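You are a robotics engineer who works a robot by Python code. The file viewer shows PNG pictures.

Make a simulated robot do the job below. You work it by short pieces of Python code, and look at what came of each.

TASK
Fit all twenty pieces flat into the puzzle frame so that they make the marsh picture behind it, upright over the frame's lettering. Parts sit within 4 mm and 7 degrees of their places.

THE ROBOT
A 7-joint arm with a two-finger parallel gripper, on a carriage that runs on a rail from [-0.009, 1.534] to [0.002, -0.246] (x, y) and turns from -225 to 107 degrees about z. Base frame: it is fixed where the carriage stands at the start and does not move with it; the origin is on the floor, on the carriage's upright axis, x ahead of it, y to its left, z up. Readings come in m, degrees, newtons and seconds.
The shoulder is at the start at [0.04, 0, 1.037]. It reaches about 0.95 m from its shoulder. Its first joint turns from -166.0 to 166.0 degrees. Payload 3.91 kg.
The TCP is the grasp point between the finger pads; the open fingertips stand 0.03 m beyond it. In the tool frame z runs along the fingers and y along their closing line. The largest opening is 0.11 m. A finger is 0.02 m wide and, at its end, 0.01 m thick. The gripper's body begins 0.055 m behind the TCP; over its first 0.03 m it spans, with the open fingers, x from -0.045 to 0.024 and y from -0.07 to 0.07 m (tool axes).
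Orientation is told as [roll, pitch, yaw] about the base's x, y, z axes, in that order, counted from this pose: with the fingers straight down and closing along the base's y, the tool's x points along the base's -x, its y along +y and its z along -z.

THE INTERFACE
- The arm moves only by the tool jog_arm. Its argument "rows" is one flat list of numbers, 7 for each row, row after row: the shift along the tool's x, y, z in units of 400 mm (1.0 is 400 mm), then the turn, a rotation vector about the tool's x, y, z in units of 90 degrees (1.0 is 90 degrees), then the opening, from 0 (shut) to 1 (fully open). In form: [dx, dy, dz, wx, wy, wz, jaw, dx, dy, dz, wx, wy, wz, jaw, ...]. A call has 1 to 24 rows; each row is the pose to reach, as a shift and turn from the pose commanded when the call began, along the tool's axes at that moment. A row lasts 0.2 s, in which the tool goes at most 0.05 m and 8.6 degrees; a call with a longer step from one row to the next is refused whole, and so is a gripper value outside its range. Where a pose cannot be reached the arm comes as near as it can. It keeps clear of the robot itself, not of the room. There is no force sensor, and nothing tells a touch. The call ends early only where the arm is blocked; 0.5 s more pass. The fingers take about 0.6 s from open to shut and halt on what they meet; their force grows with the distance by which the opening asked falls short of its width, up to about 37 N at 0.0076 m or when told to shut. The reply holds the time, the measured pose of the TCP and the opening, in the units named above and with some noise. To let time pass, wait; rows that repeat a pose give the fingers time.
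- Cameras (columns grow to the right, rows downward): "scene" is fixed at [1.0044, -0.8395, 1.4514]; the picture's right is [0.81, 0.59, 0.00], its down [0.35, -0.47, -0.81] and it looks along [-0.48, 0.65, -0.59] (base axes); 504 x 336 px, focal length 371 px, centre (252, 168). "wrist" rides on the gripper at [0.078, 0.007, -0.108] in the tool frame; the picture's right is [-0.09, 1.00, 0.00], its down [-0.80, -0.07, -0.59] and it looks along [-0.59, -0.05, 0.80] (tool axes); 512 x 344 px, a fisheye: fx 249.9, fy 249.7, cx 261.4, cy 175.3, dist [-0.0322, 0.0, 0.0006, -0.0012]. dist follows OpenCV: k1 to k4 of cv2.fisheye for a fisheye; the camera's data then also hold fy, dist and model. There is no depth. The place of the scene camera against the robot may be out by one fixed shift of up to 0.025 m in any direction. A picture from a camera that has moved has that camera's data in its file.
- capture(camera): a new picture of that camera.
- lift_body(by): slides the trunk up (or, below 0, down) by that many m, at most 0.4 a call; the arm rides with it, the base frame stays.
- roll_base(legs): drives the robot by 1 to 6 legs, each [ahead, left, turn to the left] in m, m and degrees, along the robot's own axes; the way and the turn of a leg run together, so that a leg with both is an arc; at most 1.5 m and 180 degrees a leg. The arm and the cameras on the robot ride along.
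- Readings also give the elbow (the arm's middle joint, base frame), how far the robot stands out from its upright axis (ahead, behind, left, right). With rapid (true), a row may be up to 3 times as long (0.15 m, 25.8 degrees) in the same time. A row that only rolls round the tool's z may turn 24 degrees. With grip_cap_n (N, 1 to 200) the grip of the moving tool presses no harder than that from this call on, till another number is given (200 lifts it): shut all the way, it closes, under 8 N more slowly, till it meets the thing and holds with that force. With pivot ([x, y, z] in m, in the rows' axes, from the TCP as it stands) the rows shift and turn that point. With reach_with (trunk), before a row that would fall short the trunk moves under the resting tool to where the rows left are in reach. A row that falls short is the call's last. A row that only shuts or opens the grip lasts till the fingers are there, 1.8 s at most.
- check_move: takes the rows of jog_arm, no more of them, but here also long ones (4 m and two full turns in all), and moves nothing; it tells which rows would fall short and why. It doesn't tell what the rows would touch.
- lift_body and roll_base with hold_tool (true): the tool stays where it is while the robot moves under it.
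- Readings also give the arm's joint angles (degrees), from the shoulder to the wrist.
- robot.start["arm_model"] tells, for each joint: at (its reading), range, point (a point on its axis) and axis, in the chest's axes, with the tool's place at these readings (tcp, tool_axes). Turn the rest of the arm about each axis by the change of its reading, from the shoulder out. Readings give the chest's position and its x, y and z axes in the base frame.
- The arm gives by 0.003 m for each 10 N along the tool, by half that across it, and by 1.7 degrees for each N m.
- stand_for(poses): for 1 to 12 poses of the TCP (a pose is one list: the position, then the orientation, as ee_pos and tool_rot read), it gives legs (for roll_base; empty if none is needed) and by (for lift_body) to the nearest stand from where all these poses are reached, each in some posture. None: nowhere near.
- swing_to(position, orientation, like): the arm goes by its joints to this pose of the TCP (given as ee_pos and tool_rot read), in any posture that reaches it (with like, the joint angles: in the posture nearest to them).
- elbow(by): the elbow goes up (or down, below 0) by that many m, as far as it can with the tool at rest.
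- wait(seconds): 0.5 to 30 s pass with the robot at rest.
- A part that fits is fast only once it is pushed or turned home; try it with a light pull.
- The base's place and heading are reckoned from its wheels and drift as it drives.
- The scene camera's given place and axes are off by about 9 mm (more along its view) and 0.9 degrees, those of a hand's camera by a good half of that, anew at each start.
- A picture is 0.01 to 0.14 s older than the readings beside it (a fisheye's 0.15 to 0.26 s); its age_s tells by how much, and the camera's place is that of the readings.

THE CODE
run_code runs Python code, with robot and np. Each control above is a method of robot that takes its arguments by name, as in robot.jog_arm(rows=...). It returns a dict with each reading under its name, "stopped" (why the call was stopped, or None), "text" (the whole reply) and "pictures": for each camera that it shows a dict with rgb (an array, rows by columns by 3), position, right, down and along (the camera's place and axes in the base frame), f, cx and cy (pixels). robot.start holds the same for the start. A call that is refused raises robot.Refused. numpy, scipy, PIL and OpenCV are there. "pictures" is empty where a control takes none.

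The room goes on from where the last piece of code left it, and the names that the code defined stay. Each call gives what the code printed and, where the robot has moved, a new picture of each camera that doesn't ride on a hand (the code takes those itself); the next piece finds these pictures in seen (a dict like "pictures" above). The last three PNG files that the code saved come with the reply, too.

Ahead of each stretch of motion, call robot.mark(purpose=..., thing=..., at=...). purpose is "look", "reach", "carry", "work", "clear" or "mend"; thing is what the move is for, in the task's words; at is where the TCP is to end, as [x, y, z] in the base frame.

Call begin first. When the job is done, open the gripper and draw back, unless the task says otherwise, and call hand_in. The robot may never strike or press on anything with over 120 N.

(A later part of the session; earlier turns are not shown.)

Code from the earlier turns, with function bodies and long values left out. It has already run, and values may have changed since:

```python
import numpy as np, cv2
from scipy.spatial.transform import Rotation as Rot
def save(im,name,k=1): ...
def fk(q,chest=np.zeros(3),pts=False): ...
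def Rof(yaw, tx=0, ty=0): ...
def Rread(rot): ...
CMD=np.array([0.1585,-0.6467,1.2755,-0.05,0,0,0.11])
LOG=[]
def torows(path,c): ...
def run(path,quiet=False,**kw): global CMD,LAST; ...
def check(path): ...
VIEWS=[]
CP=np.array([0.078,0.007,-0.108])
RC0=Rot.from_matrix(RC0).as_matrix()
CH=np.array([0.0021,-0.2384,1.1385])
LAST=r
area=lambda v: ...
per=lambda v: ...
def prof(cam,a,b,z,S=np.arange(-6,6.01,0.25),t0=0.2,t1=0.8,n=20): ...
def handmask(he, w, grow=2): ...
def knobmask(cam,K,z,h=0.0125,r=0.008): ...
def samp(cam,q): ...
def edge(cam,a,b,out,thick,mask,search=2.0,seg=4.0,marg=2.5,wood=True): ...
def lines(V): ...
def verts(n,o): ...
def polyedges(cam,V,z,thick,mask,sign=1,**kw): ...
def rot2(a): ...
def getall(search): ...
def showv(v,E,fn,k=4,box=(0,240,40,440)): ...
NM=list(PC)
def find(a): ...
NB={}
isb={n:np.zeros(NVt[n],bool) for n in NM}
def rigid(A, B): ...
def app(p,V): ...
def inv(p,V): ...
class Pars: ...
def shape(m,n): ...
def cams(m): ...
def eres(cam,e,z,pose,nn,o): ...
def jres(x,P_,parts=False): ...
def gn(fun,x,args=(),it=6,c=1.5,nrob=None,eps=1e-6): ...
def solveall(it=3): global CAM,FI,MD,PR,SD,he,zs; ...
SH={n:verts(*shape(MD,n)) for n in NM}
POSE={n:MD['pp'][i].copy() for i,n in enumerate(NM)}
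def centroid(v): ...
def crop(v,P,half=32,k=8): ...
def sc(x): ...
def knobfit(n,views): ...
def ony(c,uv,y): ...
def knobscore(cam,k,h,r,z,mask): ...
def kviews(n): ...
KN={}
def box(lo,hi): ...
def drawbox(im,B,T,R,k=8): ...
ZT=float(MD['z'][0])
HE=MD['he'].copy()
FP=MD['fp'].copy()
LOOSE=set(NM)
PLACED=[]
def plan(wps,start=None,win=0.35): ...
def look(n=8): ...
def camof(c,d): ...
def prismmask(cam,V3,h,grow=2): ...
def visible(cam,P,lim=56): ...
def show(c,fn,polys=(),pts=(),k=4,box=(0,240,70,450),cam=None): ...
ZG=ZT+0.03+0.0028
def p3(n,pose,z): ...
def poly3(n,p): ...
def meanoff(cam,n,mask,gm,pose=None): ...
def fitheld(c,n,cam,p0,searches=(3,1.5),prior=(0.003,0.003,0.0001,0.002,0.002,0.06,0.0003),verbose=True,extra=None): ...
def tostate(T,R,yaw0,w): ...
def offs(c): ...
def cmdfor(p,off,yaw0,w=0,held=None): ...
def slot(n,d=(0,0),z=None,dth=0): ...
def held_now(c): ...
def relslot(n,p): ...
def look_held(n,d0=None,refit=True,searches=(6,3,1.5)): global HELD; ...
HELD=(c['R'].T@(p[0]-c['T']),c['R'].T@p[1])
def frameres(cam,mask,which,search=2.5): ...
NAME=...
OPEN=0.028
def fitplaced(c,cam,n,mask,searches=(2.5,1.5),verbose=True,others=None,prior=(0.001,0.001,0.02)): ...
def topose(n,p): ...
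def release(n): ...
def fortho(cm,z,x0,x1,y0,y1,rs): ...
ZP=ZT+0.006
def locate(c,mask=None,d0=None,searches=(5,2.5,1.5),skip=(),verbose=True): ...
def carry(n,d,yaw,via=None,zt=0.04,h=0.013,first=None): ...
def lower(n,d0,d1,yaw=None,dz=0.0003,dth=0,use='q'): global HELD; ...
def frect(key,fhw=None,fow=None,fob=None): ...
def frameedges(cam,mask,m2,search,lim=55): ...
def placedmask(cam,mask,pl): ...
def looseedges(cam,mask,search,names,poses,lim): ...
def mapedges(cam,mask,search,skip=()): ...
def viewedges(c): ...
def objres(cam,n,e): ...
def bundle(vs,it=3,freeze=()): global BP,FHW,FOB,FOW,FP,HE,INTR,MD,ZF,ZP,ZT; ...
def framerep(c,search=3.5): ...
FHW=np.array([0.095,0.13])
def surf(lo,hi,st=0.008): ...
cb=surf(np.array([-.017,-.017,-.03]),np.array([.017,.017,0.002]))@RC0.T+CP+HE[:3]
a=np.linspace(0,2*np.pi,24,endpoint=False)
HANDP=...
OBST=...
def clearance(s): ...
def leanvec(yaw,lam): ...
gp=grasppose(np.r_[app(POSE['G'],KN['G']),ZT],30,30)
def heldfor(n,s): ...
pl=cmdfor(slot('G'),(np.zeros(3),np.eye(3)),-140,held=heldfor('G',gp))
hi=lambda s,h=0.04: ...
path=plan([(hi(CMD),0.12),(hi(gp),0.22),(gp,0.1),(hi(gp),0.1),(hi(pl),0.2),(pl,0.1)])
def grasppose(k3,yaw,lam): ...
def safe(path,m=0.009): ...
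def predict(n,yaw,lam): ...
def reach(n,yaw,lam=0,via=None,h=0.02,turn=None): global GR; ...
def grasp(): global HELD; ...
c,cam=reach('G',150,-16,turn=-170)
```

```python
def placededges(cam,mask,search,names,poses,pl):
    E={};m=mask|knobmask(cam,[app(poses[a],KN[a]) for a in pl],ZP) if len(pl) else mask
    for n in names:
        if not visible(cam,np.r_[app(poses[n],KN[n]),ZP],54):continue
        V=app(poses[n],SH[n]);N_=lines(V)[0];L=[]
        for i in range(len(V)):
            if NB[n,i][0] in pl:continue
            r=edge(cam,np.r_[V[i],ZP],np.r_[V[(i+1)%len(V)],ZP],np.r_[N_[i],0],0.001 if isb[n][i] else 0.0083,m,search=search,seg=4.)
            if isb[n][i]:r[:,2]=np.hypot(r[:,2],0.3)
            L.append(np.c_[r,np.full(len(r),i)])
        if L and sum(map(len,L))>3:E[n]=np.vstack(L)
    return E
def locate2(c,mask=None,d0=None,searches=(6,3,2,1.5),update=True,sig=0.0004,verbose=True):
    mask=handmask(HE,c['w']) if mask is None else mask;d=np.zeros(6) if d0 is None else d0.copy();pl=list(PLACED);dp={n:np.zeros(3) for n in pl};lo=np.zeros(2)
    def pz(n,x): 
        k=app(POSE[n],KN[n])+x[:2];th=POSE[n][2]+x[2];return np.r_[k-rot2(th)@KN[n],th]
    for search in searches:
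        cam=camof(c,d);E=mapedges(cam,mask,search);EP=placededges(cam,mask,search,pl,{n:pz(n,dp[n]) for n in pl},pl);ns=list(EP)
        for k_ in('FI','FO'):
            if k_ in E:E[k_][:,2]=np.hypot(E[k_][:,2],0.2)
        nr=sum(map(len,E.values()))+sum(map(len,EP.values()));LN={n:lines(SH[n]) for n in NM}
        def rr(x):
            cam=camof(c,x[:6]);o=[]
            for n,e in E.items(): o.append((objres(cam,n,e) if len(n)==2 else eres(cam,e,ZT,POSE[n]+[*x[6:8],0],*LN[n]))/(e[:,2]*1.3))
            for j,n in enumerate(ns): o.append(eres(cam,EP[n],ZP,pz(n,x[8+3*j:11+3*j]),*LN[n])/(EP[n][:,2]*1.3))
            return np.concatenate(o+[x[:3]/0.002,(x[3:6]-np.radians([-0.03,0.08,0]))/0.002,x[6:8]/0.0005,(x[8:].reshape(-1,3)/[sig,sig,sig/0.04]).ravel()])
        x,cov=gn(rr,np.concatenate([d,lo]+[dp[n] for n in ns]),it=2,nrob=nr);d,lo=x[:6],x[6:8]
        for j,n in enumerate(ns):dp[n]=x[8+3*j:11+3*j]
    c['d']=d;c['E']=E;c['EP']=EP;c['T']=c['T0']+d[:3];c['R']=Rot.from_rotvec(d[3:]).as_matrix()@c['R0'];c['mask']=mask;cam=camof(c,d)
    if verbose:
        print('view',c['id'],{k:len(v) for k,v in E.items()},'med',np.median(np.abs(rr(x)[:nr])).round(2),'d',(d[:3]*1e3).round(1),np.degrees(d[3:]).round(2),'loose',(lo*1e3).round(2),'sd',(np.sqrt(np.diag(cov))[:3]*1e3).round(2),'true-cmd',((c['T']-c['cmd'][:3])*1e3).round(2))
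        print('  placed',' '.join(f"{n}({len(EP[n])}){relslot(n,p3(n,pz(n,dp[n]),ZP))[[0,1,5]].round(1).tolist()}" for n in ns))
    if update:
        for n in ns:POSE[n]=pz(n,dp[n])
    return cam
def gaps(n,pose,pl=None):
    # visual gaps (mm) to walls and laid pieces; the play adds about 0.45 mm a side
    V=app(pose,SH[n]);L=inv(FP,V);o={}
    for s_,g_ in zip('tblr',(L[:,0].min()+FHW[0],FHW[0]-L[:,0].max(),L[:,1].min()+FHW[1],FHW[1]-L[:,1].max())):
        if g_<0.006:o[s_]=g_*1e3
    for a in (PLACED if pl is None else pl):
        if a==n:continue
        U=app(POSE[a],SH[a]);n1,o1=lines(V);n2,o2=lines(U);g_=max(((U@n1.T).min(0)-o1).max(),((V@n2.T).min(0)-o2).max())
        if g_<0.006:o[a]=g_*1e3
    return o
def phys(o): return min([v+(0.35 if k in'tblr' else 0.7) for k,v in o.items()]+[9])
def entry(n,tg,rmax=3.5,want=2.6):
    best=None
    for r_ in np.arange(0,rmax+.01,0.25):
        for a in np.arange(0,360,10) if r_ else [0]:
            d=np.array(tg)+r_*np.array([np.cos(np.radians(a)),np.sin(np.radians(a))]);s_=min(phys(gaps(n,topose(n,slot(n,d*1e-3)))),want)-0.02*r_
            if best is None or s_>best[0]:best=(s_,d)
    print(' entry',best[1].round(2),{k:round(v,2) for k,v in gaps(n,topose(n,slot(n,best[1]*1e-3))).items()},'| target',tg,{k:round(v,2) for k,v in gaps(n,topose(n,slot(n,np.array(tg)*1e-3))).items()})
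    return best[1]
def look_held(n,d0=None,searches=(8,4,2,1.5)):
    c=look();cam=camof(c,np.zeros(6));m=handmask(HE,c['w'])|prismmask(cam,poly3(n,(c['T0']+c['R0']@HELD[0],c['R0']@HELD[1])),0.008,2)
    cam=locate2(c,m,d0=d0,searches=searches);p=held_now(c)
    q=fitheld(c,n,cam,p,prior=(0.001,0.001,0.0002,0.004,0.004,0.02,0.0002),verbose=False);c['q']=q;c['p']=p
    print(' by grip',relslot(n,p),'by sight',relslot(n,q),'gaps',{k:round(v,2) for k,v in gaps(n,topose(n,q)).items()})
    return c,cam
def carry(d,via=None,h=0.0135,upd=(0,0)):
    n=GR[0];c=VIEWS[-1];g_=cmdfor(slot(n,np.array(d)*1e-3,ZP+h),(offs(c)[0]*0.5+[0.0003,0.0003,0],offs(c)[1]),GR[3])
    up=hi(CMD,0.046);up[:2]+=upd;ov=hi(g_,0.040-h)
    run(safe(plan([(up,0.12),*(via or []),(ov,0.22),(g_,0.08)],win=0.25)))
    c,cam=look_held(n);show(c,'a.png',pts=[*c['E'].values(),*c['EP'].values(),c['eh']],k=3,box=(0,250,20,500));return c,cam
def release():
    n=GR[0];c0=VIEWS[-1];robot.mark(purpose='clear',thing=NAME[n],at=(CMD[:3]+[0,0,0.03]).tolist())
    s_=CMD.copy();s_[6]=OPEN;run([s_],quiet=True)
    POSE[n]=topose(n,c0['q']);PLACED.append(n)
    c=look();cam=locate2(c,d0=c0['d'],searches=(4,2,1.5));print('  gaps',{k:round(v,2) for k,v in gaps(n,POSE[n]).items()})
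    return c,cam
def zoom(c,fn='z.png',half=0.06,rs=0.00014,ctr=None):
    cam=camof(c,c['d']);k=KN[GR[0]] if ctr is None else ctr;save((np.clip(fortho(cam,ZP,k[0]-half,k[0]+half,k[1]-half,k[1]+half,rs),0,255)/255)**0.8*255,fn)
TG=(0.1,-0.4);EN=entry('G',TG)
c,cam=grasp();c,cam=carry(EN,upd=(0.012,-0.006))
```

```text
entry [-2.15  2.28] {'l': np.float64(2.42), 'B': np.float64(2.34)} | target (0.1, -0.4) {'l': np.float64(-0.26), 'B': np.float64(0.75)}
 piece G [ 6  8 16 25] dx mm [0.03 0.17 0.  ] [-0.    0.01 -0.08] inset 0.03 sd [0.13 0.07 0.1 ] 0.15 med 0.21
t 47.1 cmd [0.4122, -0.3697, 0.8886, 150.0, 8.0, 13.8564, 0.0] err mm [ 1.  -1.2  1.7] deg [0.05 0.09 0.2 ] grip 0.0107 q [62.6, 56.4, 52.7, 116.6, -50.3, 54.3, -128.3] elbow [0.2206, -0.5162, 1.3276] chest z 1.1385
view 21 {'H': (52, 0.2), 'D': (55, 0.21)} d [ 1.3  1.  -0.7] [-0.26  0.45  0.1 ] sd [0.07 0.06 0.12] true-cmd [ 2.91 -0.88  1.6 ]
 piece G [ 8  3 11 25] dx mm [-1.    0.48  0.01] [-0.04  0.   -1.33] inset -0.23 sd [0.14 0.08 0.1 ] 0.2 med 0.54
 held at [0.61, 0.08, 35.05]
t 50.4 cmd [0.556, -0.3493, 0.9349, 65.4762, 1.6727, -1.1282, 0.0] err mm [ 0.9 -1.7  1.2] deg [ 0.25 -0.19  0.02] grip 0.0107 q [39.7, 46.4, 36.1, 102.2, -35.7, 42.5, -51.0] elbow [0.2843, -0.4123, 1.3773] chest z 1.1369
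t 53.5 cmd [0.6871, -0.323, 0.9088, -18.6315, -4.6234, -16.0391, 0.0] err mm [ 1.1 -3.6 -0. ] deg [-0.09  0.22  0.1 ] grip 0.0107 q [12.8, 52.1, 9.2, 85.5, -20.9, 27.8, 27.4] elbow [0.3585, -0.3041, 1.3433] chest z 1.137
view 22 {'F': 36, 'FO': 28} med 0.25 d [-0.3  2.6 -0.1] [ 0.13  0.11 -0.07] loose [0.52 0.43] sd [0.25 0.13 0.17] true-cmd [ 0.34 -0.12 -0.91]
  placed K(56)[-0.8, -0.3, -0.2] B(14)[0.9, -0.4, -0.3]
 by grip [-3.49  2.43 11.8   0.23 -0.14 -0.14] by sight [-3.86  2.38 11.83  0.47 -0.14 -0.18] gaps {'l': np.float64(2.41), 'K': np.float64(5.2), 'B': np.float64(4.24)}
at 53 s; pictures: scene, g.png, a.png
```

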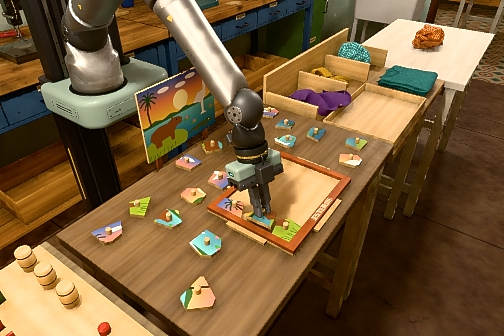

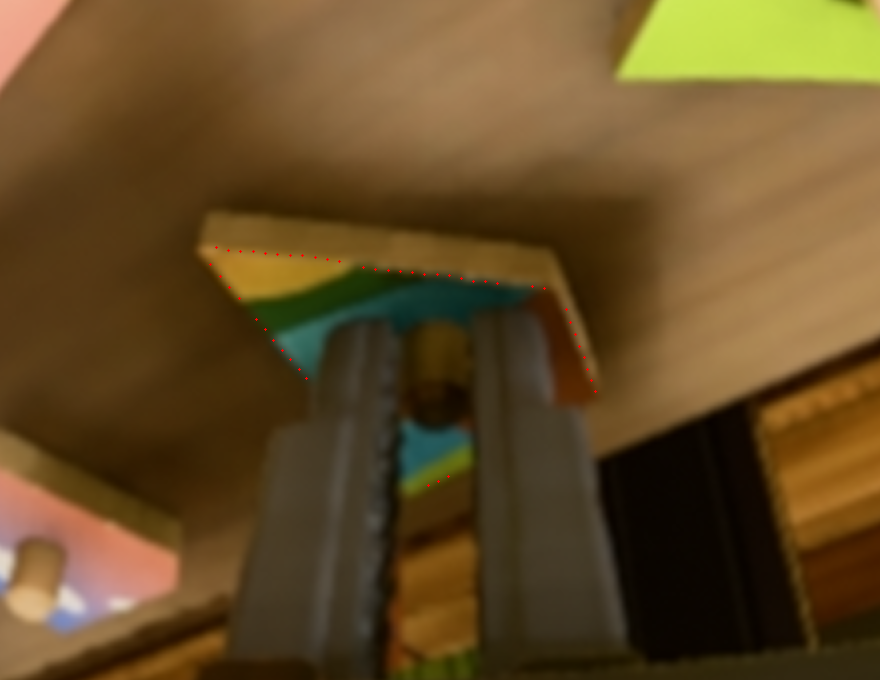

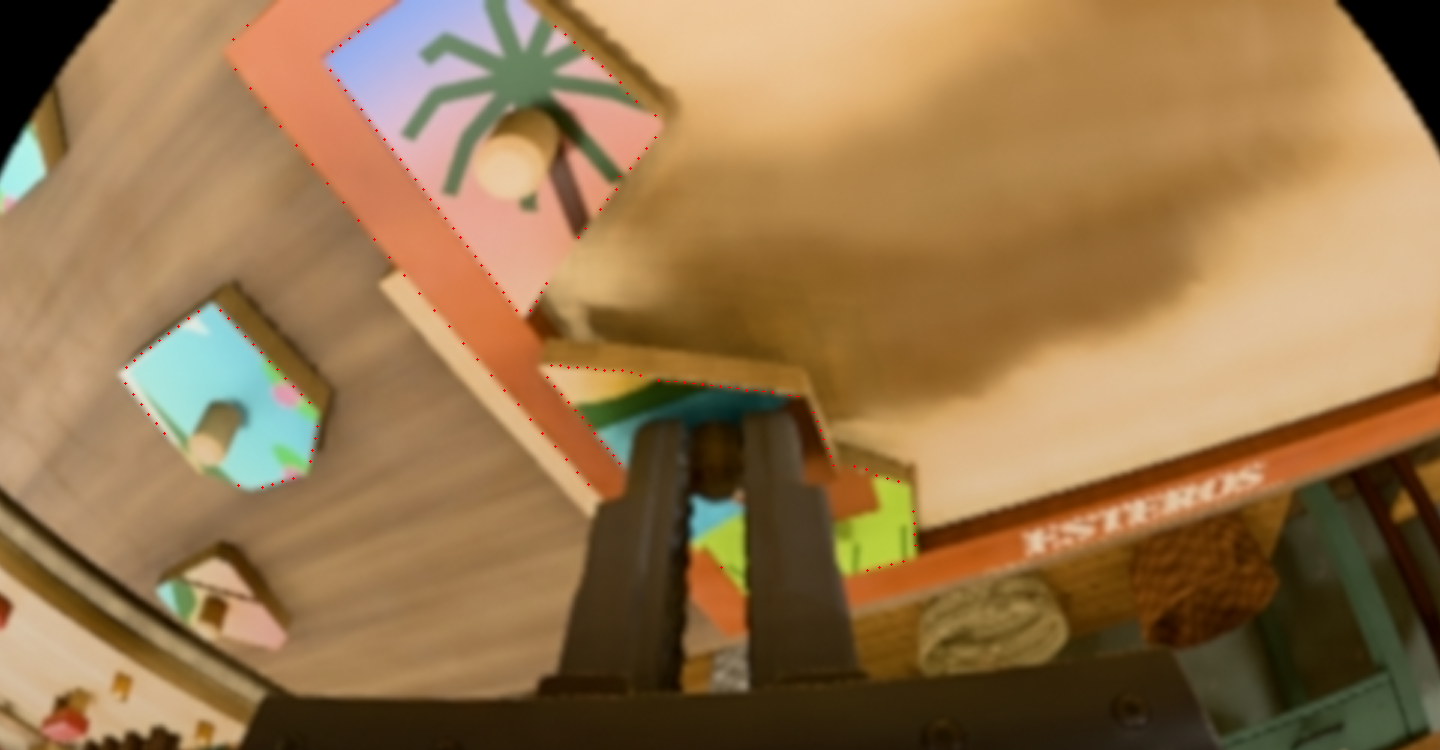

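```python
def seated(c,cam,n):
    q=c['q'];cp=cam['position'];t=cp+(q[0]-cp)*(ZP+0.0001-cp[2])/(q[0][2]-cp[2]);th=np.arctan2(q[1][1,0],q[1][0,0])
    use=lambda e:np.array([NB[n,int(i)][0] not in PLACED for i in e[:,4]])|(e[:,2]<0.25)
    s_=fitheld(c,n,cam,(t,Rot.from_euler('z',th).as_matrix()),searches=(1.5,),verbose=False,prior=(0.001,0.001,0.0001,0.002,0.002,0.02,0.00015),extra=use)
    print(' if flat',relslot(n,s_),'gaps',{k:round(float(v),2) for k,v in gaps(n,topose(n,s_)).items()});c['s']=s_
def lower(d0,d1,dz=0.0,dth=0):
    global HELD
    n=GR[0];c=VIEWS[-1];q=c['q'];p=c['p'];rv=Rot.from_matrix(q[1]@p[1].T).as_rotvec();Rq=Rot.from_rotvec([0,0,rv[2]*0.6]).as_matrix()@p[1];t=p[0]+0.6*(q[0]-p[0])
    HELD=(c['R'].T@(t-c['T']),c['R'].T@Rq)
    o=offs(c);yaw=CMD[3];d0=np.array(d0)*1e-3;d1=np.array(d1)*1e-3
    top=cmdfor(slot(n,d0,ZP+0.0098,dth),o,yaw);a_=cmdfor(slot(n,d0,ZP+dz+0.0006,dth),o,yaw);b_=cmdfor(slot(n,d1,ZP+dz,dth),o,yaw)
    run(plan([(top,0.03),(a_,0.03),(a_,1),(b_,0.015)],win=0.12))
    c,cam=look_held(n,d0=c['d'],searches=(4,2,1.5));seated(c,cam,n);zoom(c);return c,cam
def nudge(d,dz=0,dth=0):
    n=GR[0];c=VIEWS[-1];s_=CMD.copy();s_[:2]+=rot2(FP[2])@np.array(d)*1e-3;s_[2]+=dz*1e-3
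    if dth:
        R=Rot.from_euler('z',dth,degrees=True).as_matrix();k=s_[:3]+Rof(*s_[3:6])@HELD[0];s_=tostate(k+R@(s_[:3]-k),R@Rof(*s_[3:6]),s_[3],0)
    run(plan([(s_,0.015)],win=0.1));c,cam=look_held(n,d0=c['d'],searches=(4,2,1.5));seated(c,cam,n);zoom(c);return c,cam
c,cam=lower((-2.6,2.2),(-0.1,-0.4))
```

```text
t 54.6 cmd [0.6908, -0.3256, 0.897, -18.4351, -4.8052, -15.9162, 0.0] err mm [-0.2 -2.1 -0.1] deg [0.02 0.01 0.11] grip 0.0107 q [12.8, 53.6, 9.0, 84.4, -21.0, 27.4, 27.2] elbow [0.3614, -0.3057, 1.3317] chest z 1.137
view 23 {'FO': 29} med 0.24 d [-0.8  3.8  0.2] [ 0.02  0.   -0.08] loose [0. 0.] sd [0.27 0.17 0.2 ] true-cmd [-0.91  1.6   0.39]
  placed K(58)[-0.5, -0.1, -0.2]
 by grip [-1.18  1.35  1.34  0.05 -0.26 -0.05] by sight [-1.32  1.41  1.37  0.24 -0.26 -0.2 ] gaps {'l': np.float64(1.43), 'B': np.float64(1.99)}
 if flat [-0.15  0.92  0.13  0.05 -0.   -0.39] gaps {'l': 0.82, 'B': 1.01}
at 55 s; pictures: scene, z.png
```

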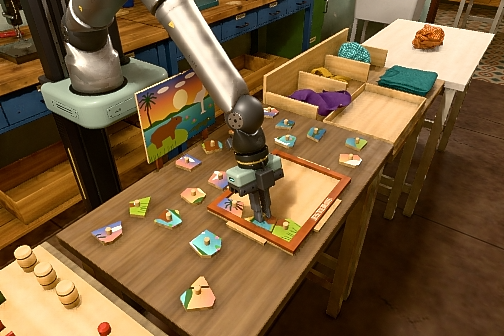

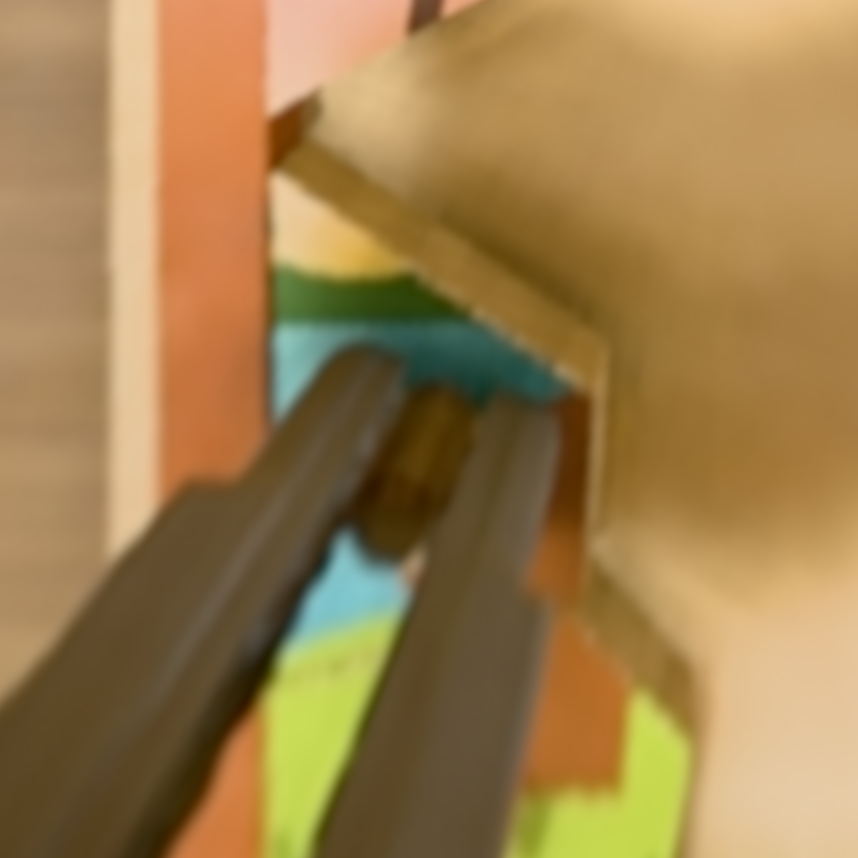

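```python
c,cam=nudge((0.4,-1.5),dz=-0.4)
def table(v0=8):
    prev=None
    for cc in VIEWS[v0:]:
        rd=cc['read'];T,RT=fk(rd['joint angles']);CA=Rot.from_matrix(np.array(rd['chest axes']).T).as_matrix();fkp=CA@T+[CH[0],CH[1],rd['chest position'][2]]
        cm=cc['cmd'];g_=lambda a:np.array2string(np.array(a)*1e3,precision=1,floatmode='fixed',sign='+',suppress_small=True)
        print(cc['id'],'yaw%4d'%cm[3],'step',g_(cm[:3]-prev if prev is not None else [0,0,0]),'fk',g_(fkp-cm[:3]),'read',g_(rd['ee_pos']-cm[:3]),'true',g_(cc['T']-cm[:3]),'w',rd['grip_width']);prev=cm[:3]
table()
```

```text
t 55.1 cmd [0.6912, -0.3271, 0.8966, -18.4351, -4.8052, -15.9162, 0.0] err mm [ 0.2 -0.7 -0.3] deg [0.02 0.01 0.11] grip 0.0107 q [12.9, 53.8, 9.0, 84.2, -21.0, 27.4, 27.1] elbow [0.3624, -0.3064, 1.3302] chest z 1.137
view 24 {'FO': 29} med 0.16 d [-1.   3.7  1.5] [ 0.01  0.04 -0.08] loose [0. 0.] sd [0.27 0.17 0.2 ] true-cmd [-0.49  2.18  1.01]
  placed K(59)[-0.4, -0.1, -0.2]
 by grip [-0.39  0.42  1.56  0.03 -0.22 -0.07] by sight [-0.55  0.46  1.59  0.25 -0.21 -0.19] gaps {'l': np.float64(0.49), 'B': np.float64(1.44)}
 if flat [ 0.84 -0.13  0.14  0.05  0.   -0.37] gaps {'l': -0.21, 'B': 0.28}
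8 yaw   0 step [+0.0 +0.0 +0.0] fk [+1.1 -0.1 -1.1] read [+1.8 -0.0 -0.2] true [+1.7 +1.2 +1.3] w 0.0301
9 yaw   0 step [ -1.7  -2.7 -21.4] fk [+0.9 -0.9 -0.3] read [+0.8 -1.2 +1.0] true [+0.6 +0.5 +0.4] w 0.03
10 yaw   0 step [+0.0 +0.0 +0.0] fk [+1.0 -0.6 -0.0] read [+0.9 -0.9 +1.0] true [+0.4 +2.5 +0.7] w 0.0109
11 yaw -29 step [+111.8 -157.8  +18.2] fk [+1.7 -1.9 -0.3] read [+1.4 -0.6 +0.1] true [+2.1 +1.1 +0.7] w 0.0108
12 yaw -29 step [ -5.7  -4.4 -12.1] fk [+1.5 -0.8 -0.0] read [+1.5 -1.0 +1.4] true [+2.1 +3.1 +0.7] w 0.0108
13 yaw -29 step [-1.4 -1.4 +0.0] fk [+2.7 -0.3 +0.5] read [+2.8 +0.3 +1.4] true [+3.0 +4.2 +1.3] w 0.0108
14 yaw -29 step [+0.0 +0.0 +0.0] fk [+0.5 -1.4 +0.4] read [+0.4 -1.6 +1.1] true [+0.6 +0.2 +0.7] w 0.0278
15 yaw -60 step [ -71.4 -226.3  +14.1] fk [+2.5 -2.6 -1.1] read [+2.8 -2.1 -1.1] true [+2.4 -0.3 -0.0] w 0.0278
16 yaw -60 step [ -1.7  +1.1 -19.2] fk [+1.6 -2.1 -0.6] read [+0.6 -1.2 -0.5] true [+2.1 +0.4 -0.2] w 0.0109
17 yaw  52 step [+201.3 +238.9  +18.9] fk [+0.5 -2.4 -0.5] read [+0.7 -2.8 +1.1] true [+0.2 +0.5 +0.1] w 0.0109
18 yaw  53 step [ +6.1  -4.8 -10.0] fk [-0.5 +0.0 -0.4] read [-1.0 -0.5 -0.4] true [-0.7 +1.3 -1.4] w 0.0109
19 yaw  53 step [+0.0 +0.0 +0.0] fk [+0.2 -1.4 -0.9] read [-0.1 -1.8 -1.3] true [+0.4 -0.1 -1.2] w 0.0279
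20 yaw 150 step [-338.0  -48.5  +10.7] fk [+1.3 -0.4 +1.1] read [+0.4 -1.8 +1.0] true [+2.0 +0.1 +1.1] w 0.0279
21 yaw 150 step [ -1.0  +1.1 -20.1] fk [+1.9 -2.0 +2.7] read [+1.0 -1.2 +1.7] true [+2.9 -0.9 +1.6] w 0.0107
22 yaw -18 step [+274.9  +46.7  +20.3] fk [+0.6 -2.4 -1.1] read [+1.1 -3.6 -0.0] true [+0.3 -0.1 -0.9] w 0.0107
23 yaw -18 step [ +3.7  -2.7 -11.8] fk [+0.1 -2.1 +0.1] read [-0.2 -2.1 -0.1] true [-0.9 +1.6 +0.4] w 0.0107
24 yaw -18 step [+0.4 -1.5 -0.4] fk [+0.2 -1.9 -0.6] read [+0.2 -0.7 -0.3] true [-0.5 +2.2 +1.0] w 0.0107
at 55 s; pictures: scene, z.png
```

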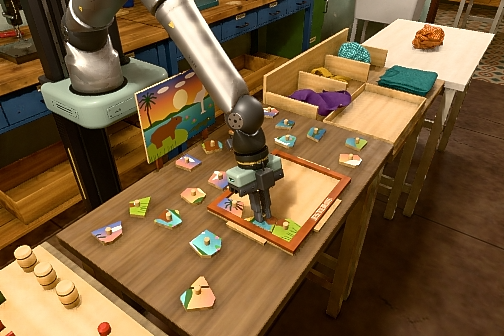

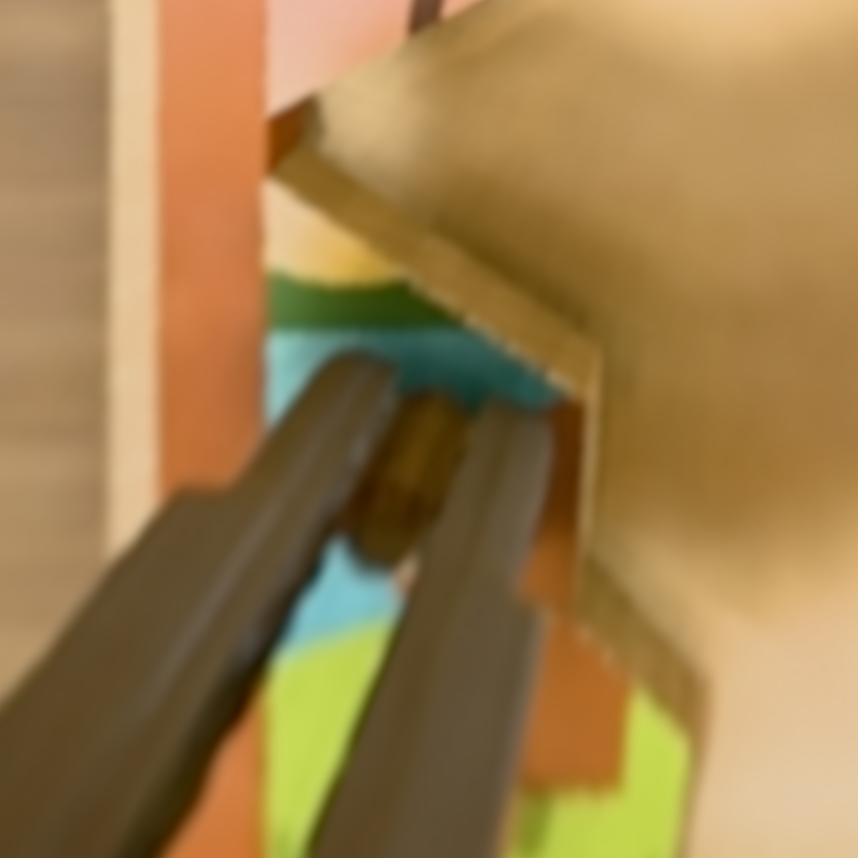

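```python
VIEWS[-1]['q']=VIEWS[-1]['s']
c,cam=release();zoom(c)
c,cam=reach('C',-70);show(c,'a.png',pts=c['E'].values(),k=3)
```

```text
view 25 {'FO': 28} med 0.31 d [-0.1  3.2  0.8] [ 0.01  0.02 -0.06] loose [0. 0.] sd [0.25 0.17 0.2 ] true-cmd [0.27 1.61 0.17]
  placed K(60)[-0.0, -0.1, -0.3] G(26)[0.2, 0.1, 0.0]
  gaps {'l': np.float64(0.18), 'B': np.float64(0.68)}
t 58.7 cmd [0.7027, -0.5458, 0.9079, -70.0, 0.0, 0.0, 0.028] err mm [-0.1 -1.4 -0.6] deg [-0.12 -0.26  0.  ] grip 0.0278 q [25.9, 75.2, 3.2, 34.7, -3.3, 69.9, 45.9] elbow [0.3817, -0.4028, 1.1997] chest z 1.137
view 26 {'C': (37, 0.15), 'F': (20, 0.17)} d [-0.7  2.3  0.7] [-0.13  0.1  -0.01] sd [0.11 0.11 0.23] true-cmd [-0.67  0.54 -1.06]
at 59 s; pictures: scene, z.png, a.png
```

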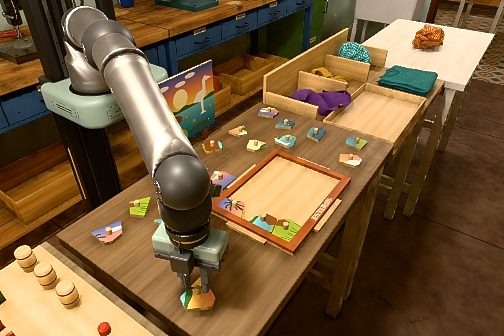

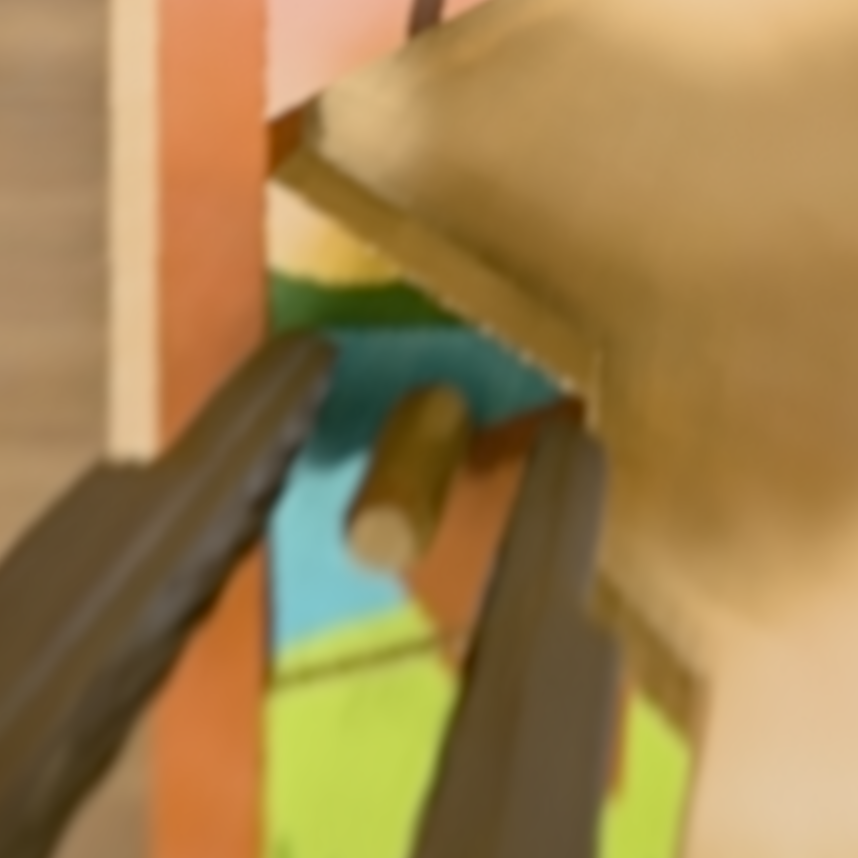

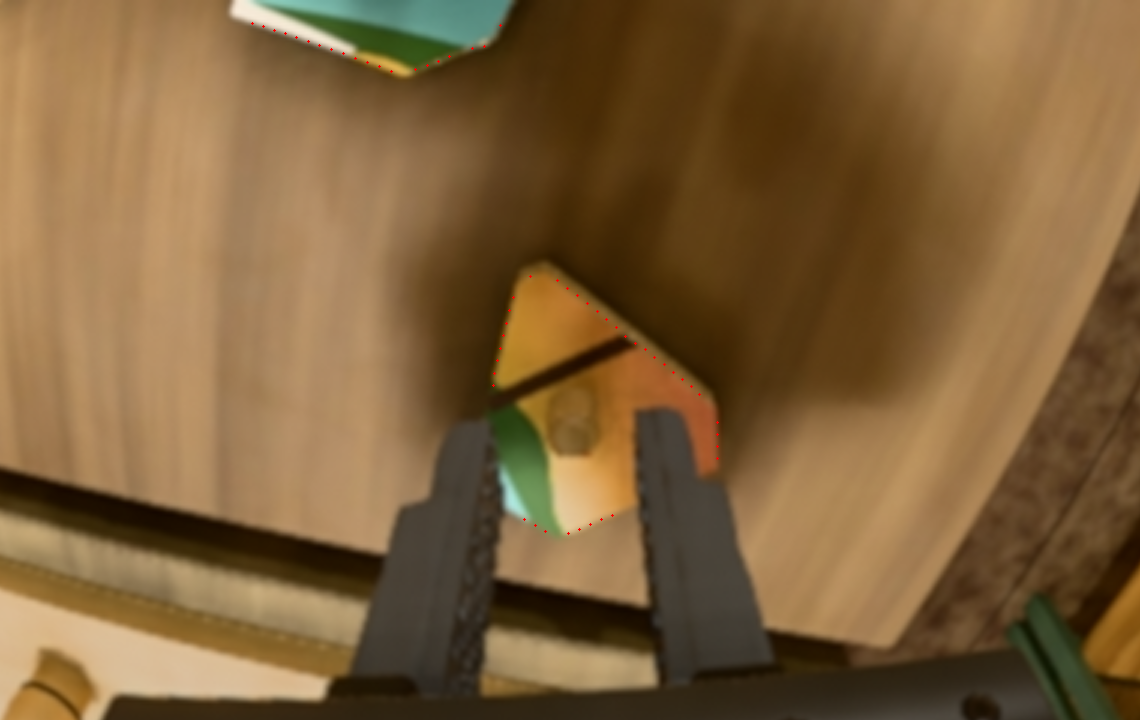

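```python
def gaps(n,pose,pl=None):
    V=app(pose,SH[n]);L=inv(FP,V);o={}
    for s_,g_ in zip('tblr',(L[:,0].min()+FHW[0],FHW[0]-L[:,0].max(),L[:,1].min()+FHW[1],FHW[1]-L[:,1].max())):
        if g_<0.006:o[s_]=float(g_*1e3)
    n1,o1=lines(V)
    for a in (PLACED if pl is None else pl):
        if a==n or np.linalg.norm(KN[a]-KN[n])>0.1:continue
        U=app(POSE[a],SH[a]);n2,o2=lines(U);g_=max(((U@n1.T).min(0)-o1).max(),((V@n2.T).min(0)-o2).max())
        if g_<0.006:o[a]=float(g_*1e3)
    return o
TG=(-0.1,-0.2);EN=entry('C',TG)
c,cam=grasp();c,cam=carry(EN)
```

```text
entry [0.51 3.25] {'l': 3.39, 'K': 2.31, 'G': 1.85} | target (-0.1, -0.2) {'l': -0.06, 'K': 0.08, 'G': 0.35}
 piece C [ 4 11  2 22  5  8] dx mm [0.02 0.15 0.  ] [-0.02 -0.01  0.06] inset 0.11 sd [0.05 0.09 0.1 ] 0.17 med 0.23
t 61.2 cmd [0.7044, -0.5451, 0.89, -70.0, -0.0, 0.0, 0.0] err mm [ 1.1 -1.7 -0.6] deg [-0.15 -0.16  0.  ] grip 0.0108 q [25.7, 77.5, 3.1, 32.7, -3.3, 69.6, 46.0] elbow [0.3856, -0.3996, 1.1806] chest z 1.137
view 27 {'F': (23, 0.1)} d [-0.1  2.2 -1.2] [-0.05  0.1  -0.05] sd [0.39 0.2  1.5 ] true-cmd [ 0.22  0.44 -2.02]
 piece C [ 0 14  2 25  6  5] dx mm [ 0.43  0.39 -0.  ] [-0.05  0.   -0.21] inset 0.36 sd [0.05 0.1  0.1 ] 0.14 med 0.36
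 held at [0.75, 0.54, 31.64]
t 64.3 cmd [0.683, -0.422, 0.9355, 6.9658, 0.1968, 0.0265, 0.0] err mm [-1.4 -0.3 -0.9] deg [-0.18 -0.13  0.03] grip 0.0108 q [25.2, 59.6, 17.8, 64.8, -18.0, 58.1, -13.4] elbow [0.3629, -0.3774, 1.2992] chest z 1.1371
t 66.9 cmd [0.664, -0.3131, 0.9085, 75.024, 0.3708, 0.05, 0.0] err mm [ 0.5 -0.4 -1.5] deg [-0.06 -0.03  0.08] grip 0.0108 q [25.2, 59.4, 31.2, 76.7, -33.4, 53.2, -61.6] elbow [0.362, -0.363, 1.3014] chest z 1.1376
view 28 {'H': 41, 'J': 27, 'FI': 18, 'FO': 78} med 0.37 d [-0.4  1.6 -0.6] [-0.08  0.09  0.13] loose [0.54 0.19] sd [0.1  0.07 0.1 ] true-cmd [-0.1   1.3  -1.59]
  placed K(51)[-0.7, -0.7, -0.1] B(35)[0.8, -0.5, -0.1] G(27)[0.1, 0.1, 0.8]
 by grip [-0.1   4.09 12.92  0.1   0.18  0.24] by sight [-0.04  4.19 12.89  0.1   0.2   0.24] gaps {'l': 4.31, 'K': 3.12, 'G': 2.68}
at 67 s; pictures: scene, g.png, a.png
```

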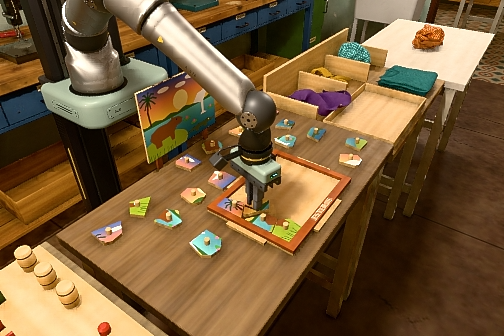

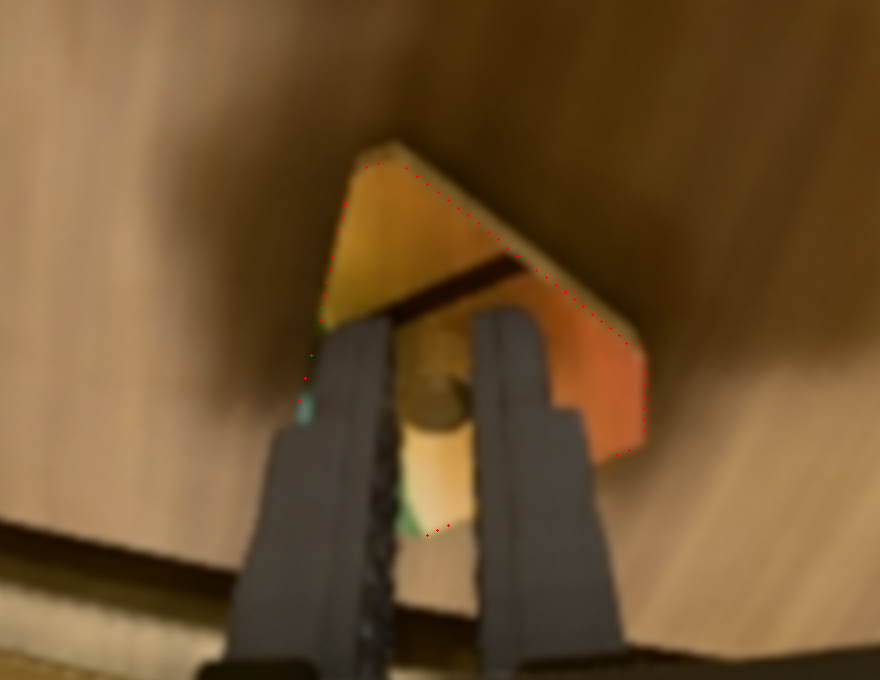

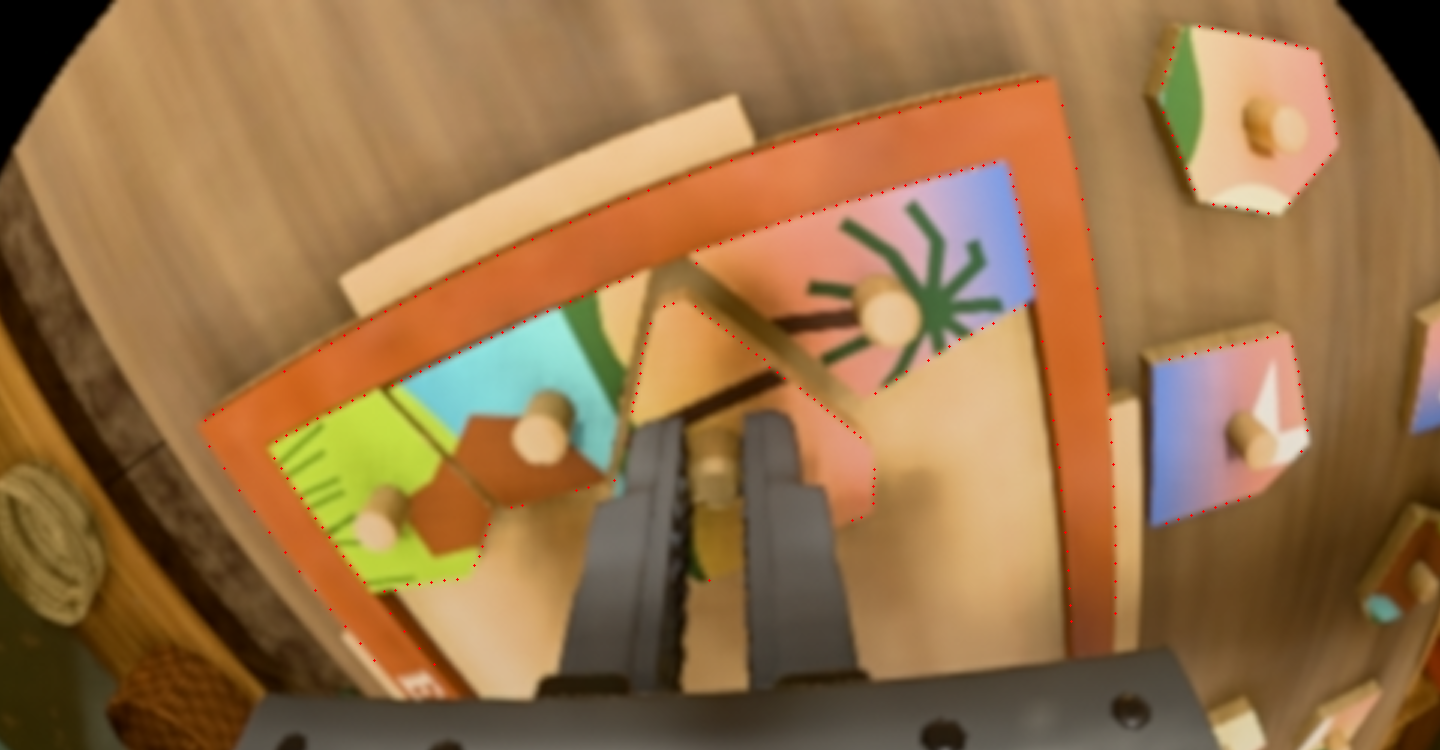

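```python
def heldfit(c,cam,n,p):
    sdz=np.clip(c.get('sdz',0.0002)*2.5,0.0003,0.0012)
    # the piece may move along the line of sight; its apparent size tells how far
    x=fitheld(c,n,cam,p,searches=(3,2,1.5),prior=(0.003,0.003,sdz,0.002,0.002,0.06,0.0001))
    return (c['R'].T@(x[0]-c['T']),c['R'].T@x[1]),x
cc=VIEWS[27];cc['sdz']=0.0015;HELD,_=heldfit(cc,camof(cc,cc['d']),'C',cc['p']);print(HELD[0])
c['p']=held_now(c);c['q']=c['p'];print(relslot('C',c['p']))
c,cam=lower((-0.2,3.2),(-0.25,-0.4),dz=0.0007)
```

```text
piece C [ 0 12  2 25  6  5] dx mm [ 0.2  -0.68 -1.08] [-0.04  0.    0.02] inset 0.16 sd [0.1  0.3  0.51] 0.15 med 0.35
[4.86224154e-05 4.95682049e-04 3.27229782e-02]
[ 0.13  4.76 11.84  0.13  0.15  0.26]
t 68.1 cmd [0.6636, -0.3182, 0.8973, 74.7621, 0.2388, -0.1033, 0.0] err mm [ 1.3 -0.7 -0.7] deg [-0.05  0.05 -0.16] grip 0.0108 q [25.4, 60.3, 30.6, 76.5, -33.6, 52.3, -61.6] elbow [0.3622, -0.3695, 1.2947] chest z 1.1376
view 29 {'H': 42, 'J': 27, 'FI': 14, 'FO': 78} med 0.35 d [ 0.2  2.6 -0.8] [-0.04  0.04  0.05] loose [0.48 0.19] sd [0.09 0.06 0.1 ] true-cmd [ 0.68  1.17 -1.04]
  placed K(49)[-0.7, -0.6, 0.0] B(32)[0.9, -0.6, 0.1] G(28)[-0.0, -0.5, 0.2]
 by grip [ 0.51 -0.49  1.25  0.08  0.04 -0.31] by sight [ 0.95 -0.33  1.27  0.07  0.1  -0.31] gaps {'l': -0.19, 'K': 1.71, 'G': -0.62}
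 if flat [ 0.73  0.35  0.11  0.04  0.02 -0.37] gaps {'l': 0.49, 'K': 1.83, 'G': -0.08}
at 68 s; pictures: scene, z.png
```

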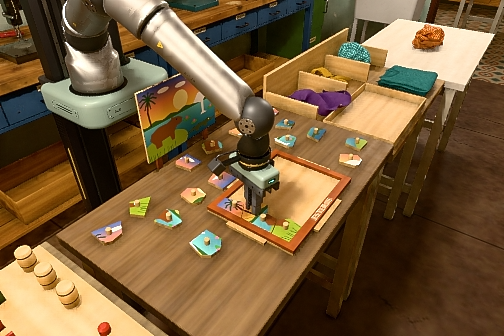

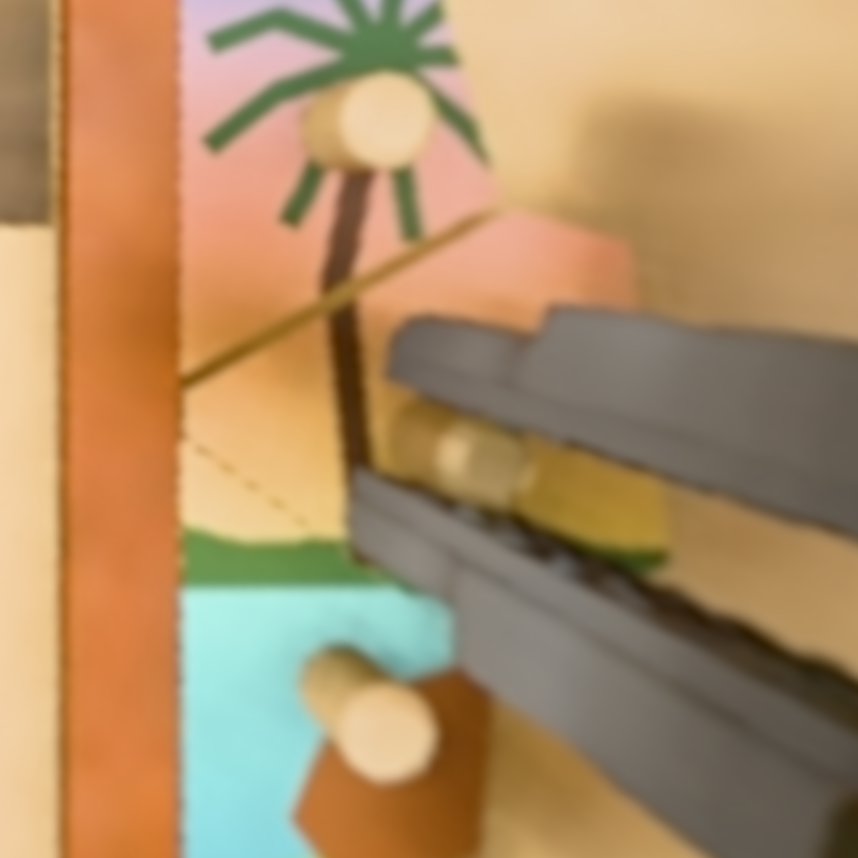

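```python
def plan(wps,start=None,win=0.35,wmax=41.):
    p=np.array(CMD if start is None else start,float);T=[0];P=[p]
    for w,v in wps:
        w=np.array(w,float);d=w-P[-1]
        dt=max(np.linalg.norm(d[:3])/v,np.linalg.norm(d[3:6])/wmax,0.05)
        T.append(T[-1]+dt);P.append(w)
    T=np.array(T);P=np.array(P)
    n=int(np.ceil((T[-1]+2*win+0.08)/0.2-1e-6))
    if n>24 and wmax<75: return plan(wps,start,win,wmax+3)
    T=T*((n*0.2-2*win-0.08)/T[-1])
    out=[];tt=np.linspace(-2*win,0,41);ww=1-np.abs(tt+win)/win;ww/=ww.sum()
    for k in range(1,n+1): out.append([np.interp(k*0.2+tt,T,P[:,j])@ww for j in range(7)])
    out=np.array(out);out[-1]=P[-1]
    return out
def run(path,quiet=False,**kw):
    global CMD,LAST
    path=np.array(path,float);i=0
    while i<len(path):
        n=len(path)-i
        if n>24: n=min(24,int(np.ceil(n/2)))
        while abs(path[i+n-1][3]-CMD[3])>178: n-=1
        seg=np.vstack([CMD,path[i:i+n]]);Rs=[Rof(*s_[3:6]) for s_ in seg]
        big=max(np.degrees(Rot.from_matrix(a.T@b).magnitude()) for a,b in zip(Rs[:-1],Rs[1:]))>8.5
        r=robot.jog_arm(rows=torows(path[i:i+n],CMD),**(dict(kw,rapid=True) if big else kw));LAST=r
        CMD=path[i+n-1].copy();i+=n
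        LOG.append((CMD.copy(),{k:v for k,v in r.items() if k not in('pictures','text')}))
        e=np.array(r['ee_pos'])-CMD[:3]
        er=np.degrees(Rot.from_matrix(Rread(r['tool_rot'])@Rof(*CMD[3:6]).T).as_rotvec())
        if not quiet: print('t',r['time_s'],'cmd',CMD.round(3).tolist(),'err',(e*1e3).round(1),er.round(1),'grip',r['grip_width'],'q',r['joint angles'],'elbow z',r['elbow'][2])
        if r['stopped'] or np.linalg.norm(e)>0.007:
            print(r['text']); raise RuntimeError('stopped: %s'%r['stopped'])
    return r
def locate(c,mask=None,d0=None,searches=(5,2.5,1.5),skip=(),verbose=True,dp=None):
    mask=handmask(HE,c['w']) if mask is None else mask;d=np.zeros(6) if d0 is None else d0.copy()
    for search in searches:
        E=mapedges(camof(c,d),mask,search,skip);nr=sum(len(e) for e in E.values())
        def rr(d):
            cam=camof(c,d);return np.concatenate([objres(cam,n,e)/(e[:,2]*1.3) for n,e in E.items()]+[d[:3]/0.002 if dp is None else (d[:3]-dp[:3])/0.0008,(d[3:]-np.radians([-0.05,0.1,0]))/0.002])
        d,cov=gn(rr,d,it=3,nrob=nr)
    c['d']=d;c['E']=E;c['T']=c['T0']+d[:3];c['R']=Rot.from_rotvec(d[3:]).as_matrix()@c['R0'];c['mask']=mask;cam=camof(c,d);c['sdz']=np.sqrt(cov[2,2])
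    if verbose: print('view',c['id'],{k:(len(v),round(float(np.median(np.abs(objres(cam,k,v)))),2)) for k,v in E.items()},'d',(d[:3]*1e3).round(1),np.degrees(d[3:]).round(2),'sd',(np.sqrt(np.diag(cov))[:3]*1e3).round(2),'true-cmd',((c['T']-c['cmd'][:3])*1e3).round(2))
    return cam
def grasp():
    global HELD
    n,yaw,lam,_=GR;c=VIEWS[-1];cam=camof(c,c['d']);p=fitheld(c,n,cam,p3(n,POSE[n],ZT),searches=(2.5,1.5),verbose=False)
    a_=grasppose(p[0],yaw,lam);a_[:3]-=offs(c)[0]
    run(plan([(hi(a_,0.009),0.06),(a_,0.04)],win=0.15),quiet=True)
    robot.mark(purpose='carry',thing=NAME[n],at=[*app(FP,KN[n]).tolist(),ZG+0.006])
    a_[6]=0;r=run([a_],grip_cap_n=15)
    LOOSE.discard(n);d0=c['d'];c=look();cam=locate(c,d0=d0,searches=(4,2,1.5),dp=d0)
    R_=c['R'];t=p[0].copy();yax=R_[:,1];t+=yax*((c['T']+R_@[0,0,0.03]-t)@yax)
    HELD,c['p']=heldfit(c,cam,n,(t,p[1]));print(' held at',(HELD[0]*1e3).round(2).tolist())
    show(c,'g.png',pts=[c['eh']],k=3,box=(60,230,150,370))
    assert 0.009<r['grip_width']<0.014
    return c,cam
c,cam=nudge((-1.0,-0.3),dz=-0.3)
c,cam=release();zoom(c)
c,cam=reach('A',20)
```

```text
t 68.6 cmd [0.663, -0.319, 0.897, 74.762, 0.239, -0.103, 0.0] err [ 0.4 -1.3  0.1] [0.1 0.1 0. ] grip 0.0108 q [25.5, 60.2, 30.7, 76.7, -33.6, 52.1, -61.6] elbow z 1.2976
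view 30 {'H': 41, 'J': 27, 'FI': 14, 'FO': 76} med 0.36 d [ 0.2  1.8 -1.2] [-0.03  0.08 -0.03] loose [0.56 0.14] sd [0.09 0.06 0.11] true-cmd [ 1.06  1.09 -0.91]
  placed K(48)[-0.7, -0.7, 0.1] B(30)[0.9, -0.6, 0.2] G(28)[-0.2, -0.6, 0.1]
 by grip [-0.11 -0.81  1.08  0.2   0.04 -0.27] by sight [ 0.58 -0.63  1.17  0.3   0.24 -0.15] gaps {'l': -0.49, 'K': 1.28, 'G': -0.48}
 if flat [ 0.6  -0.    0.13  0.04  0.05 -0.32] gaps {'l': 0.14, 'K': 1.53, 'G': -0.21}
view 31 {'H': 41, 'J': 28, 'FI': 13, 'FO': 77} med 0.3 d [ 0.8  0.7 -0.9] [-0.11  0.02  0.01] loose [0.56 0.23] sd [0.09 0.06 0.11] true-cmd [ 0.57  0.11 -0.89]
  placed K(49)[-0.7, -0.6, 0.0] B(31)[0.9, -0.6, 0.3] G(24)[-0.2, -0.5, 0.2] C(12)[-0.6, -0.8, 0.4]
  gaps {'l': -0.68, 'K': 0.06, 'G': 0.4}
t 72.2 cmd [0.455, -0.547, 0.908, 20.0, 0.0, 0.0, 0.028] err [ 0.6 -2.7  1.1] [ 0.2 -0.2  0. ] grip 0.0278 q [51.3, 44.3, 18.9, 103.5, -22.3, 35.8, -39.1] elbow z 1.384
view 32 {'D': (32, 0.12), 'A': (44, 0.11), 'E': (9, 0.2)} d [-0.4  1.5  1.9] [ 0.02 -0.04 -0.09] sd [0.12 0.11 0.22] true-cmd [ 0.82 -0.81  3.  ]
at 72 s; pictures: scene, z.png
```

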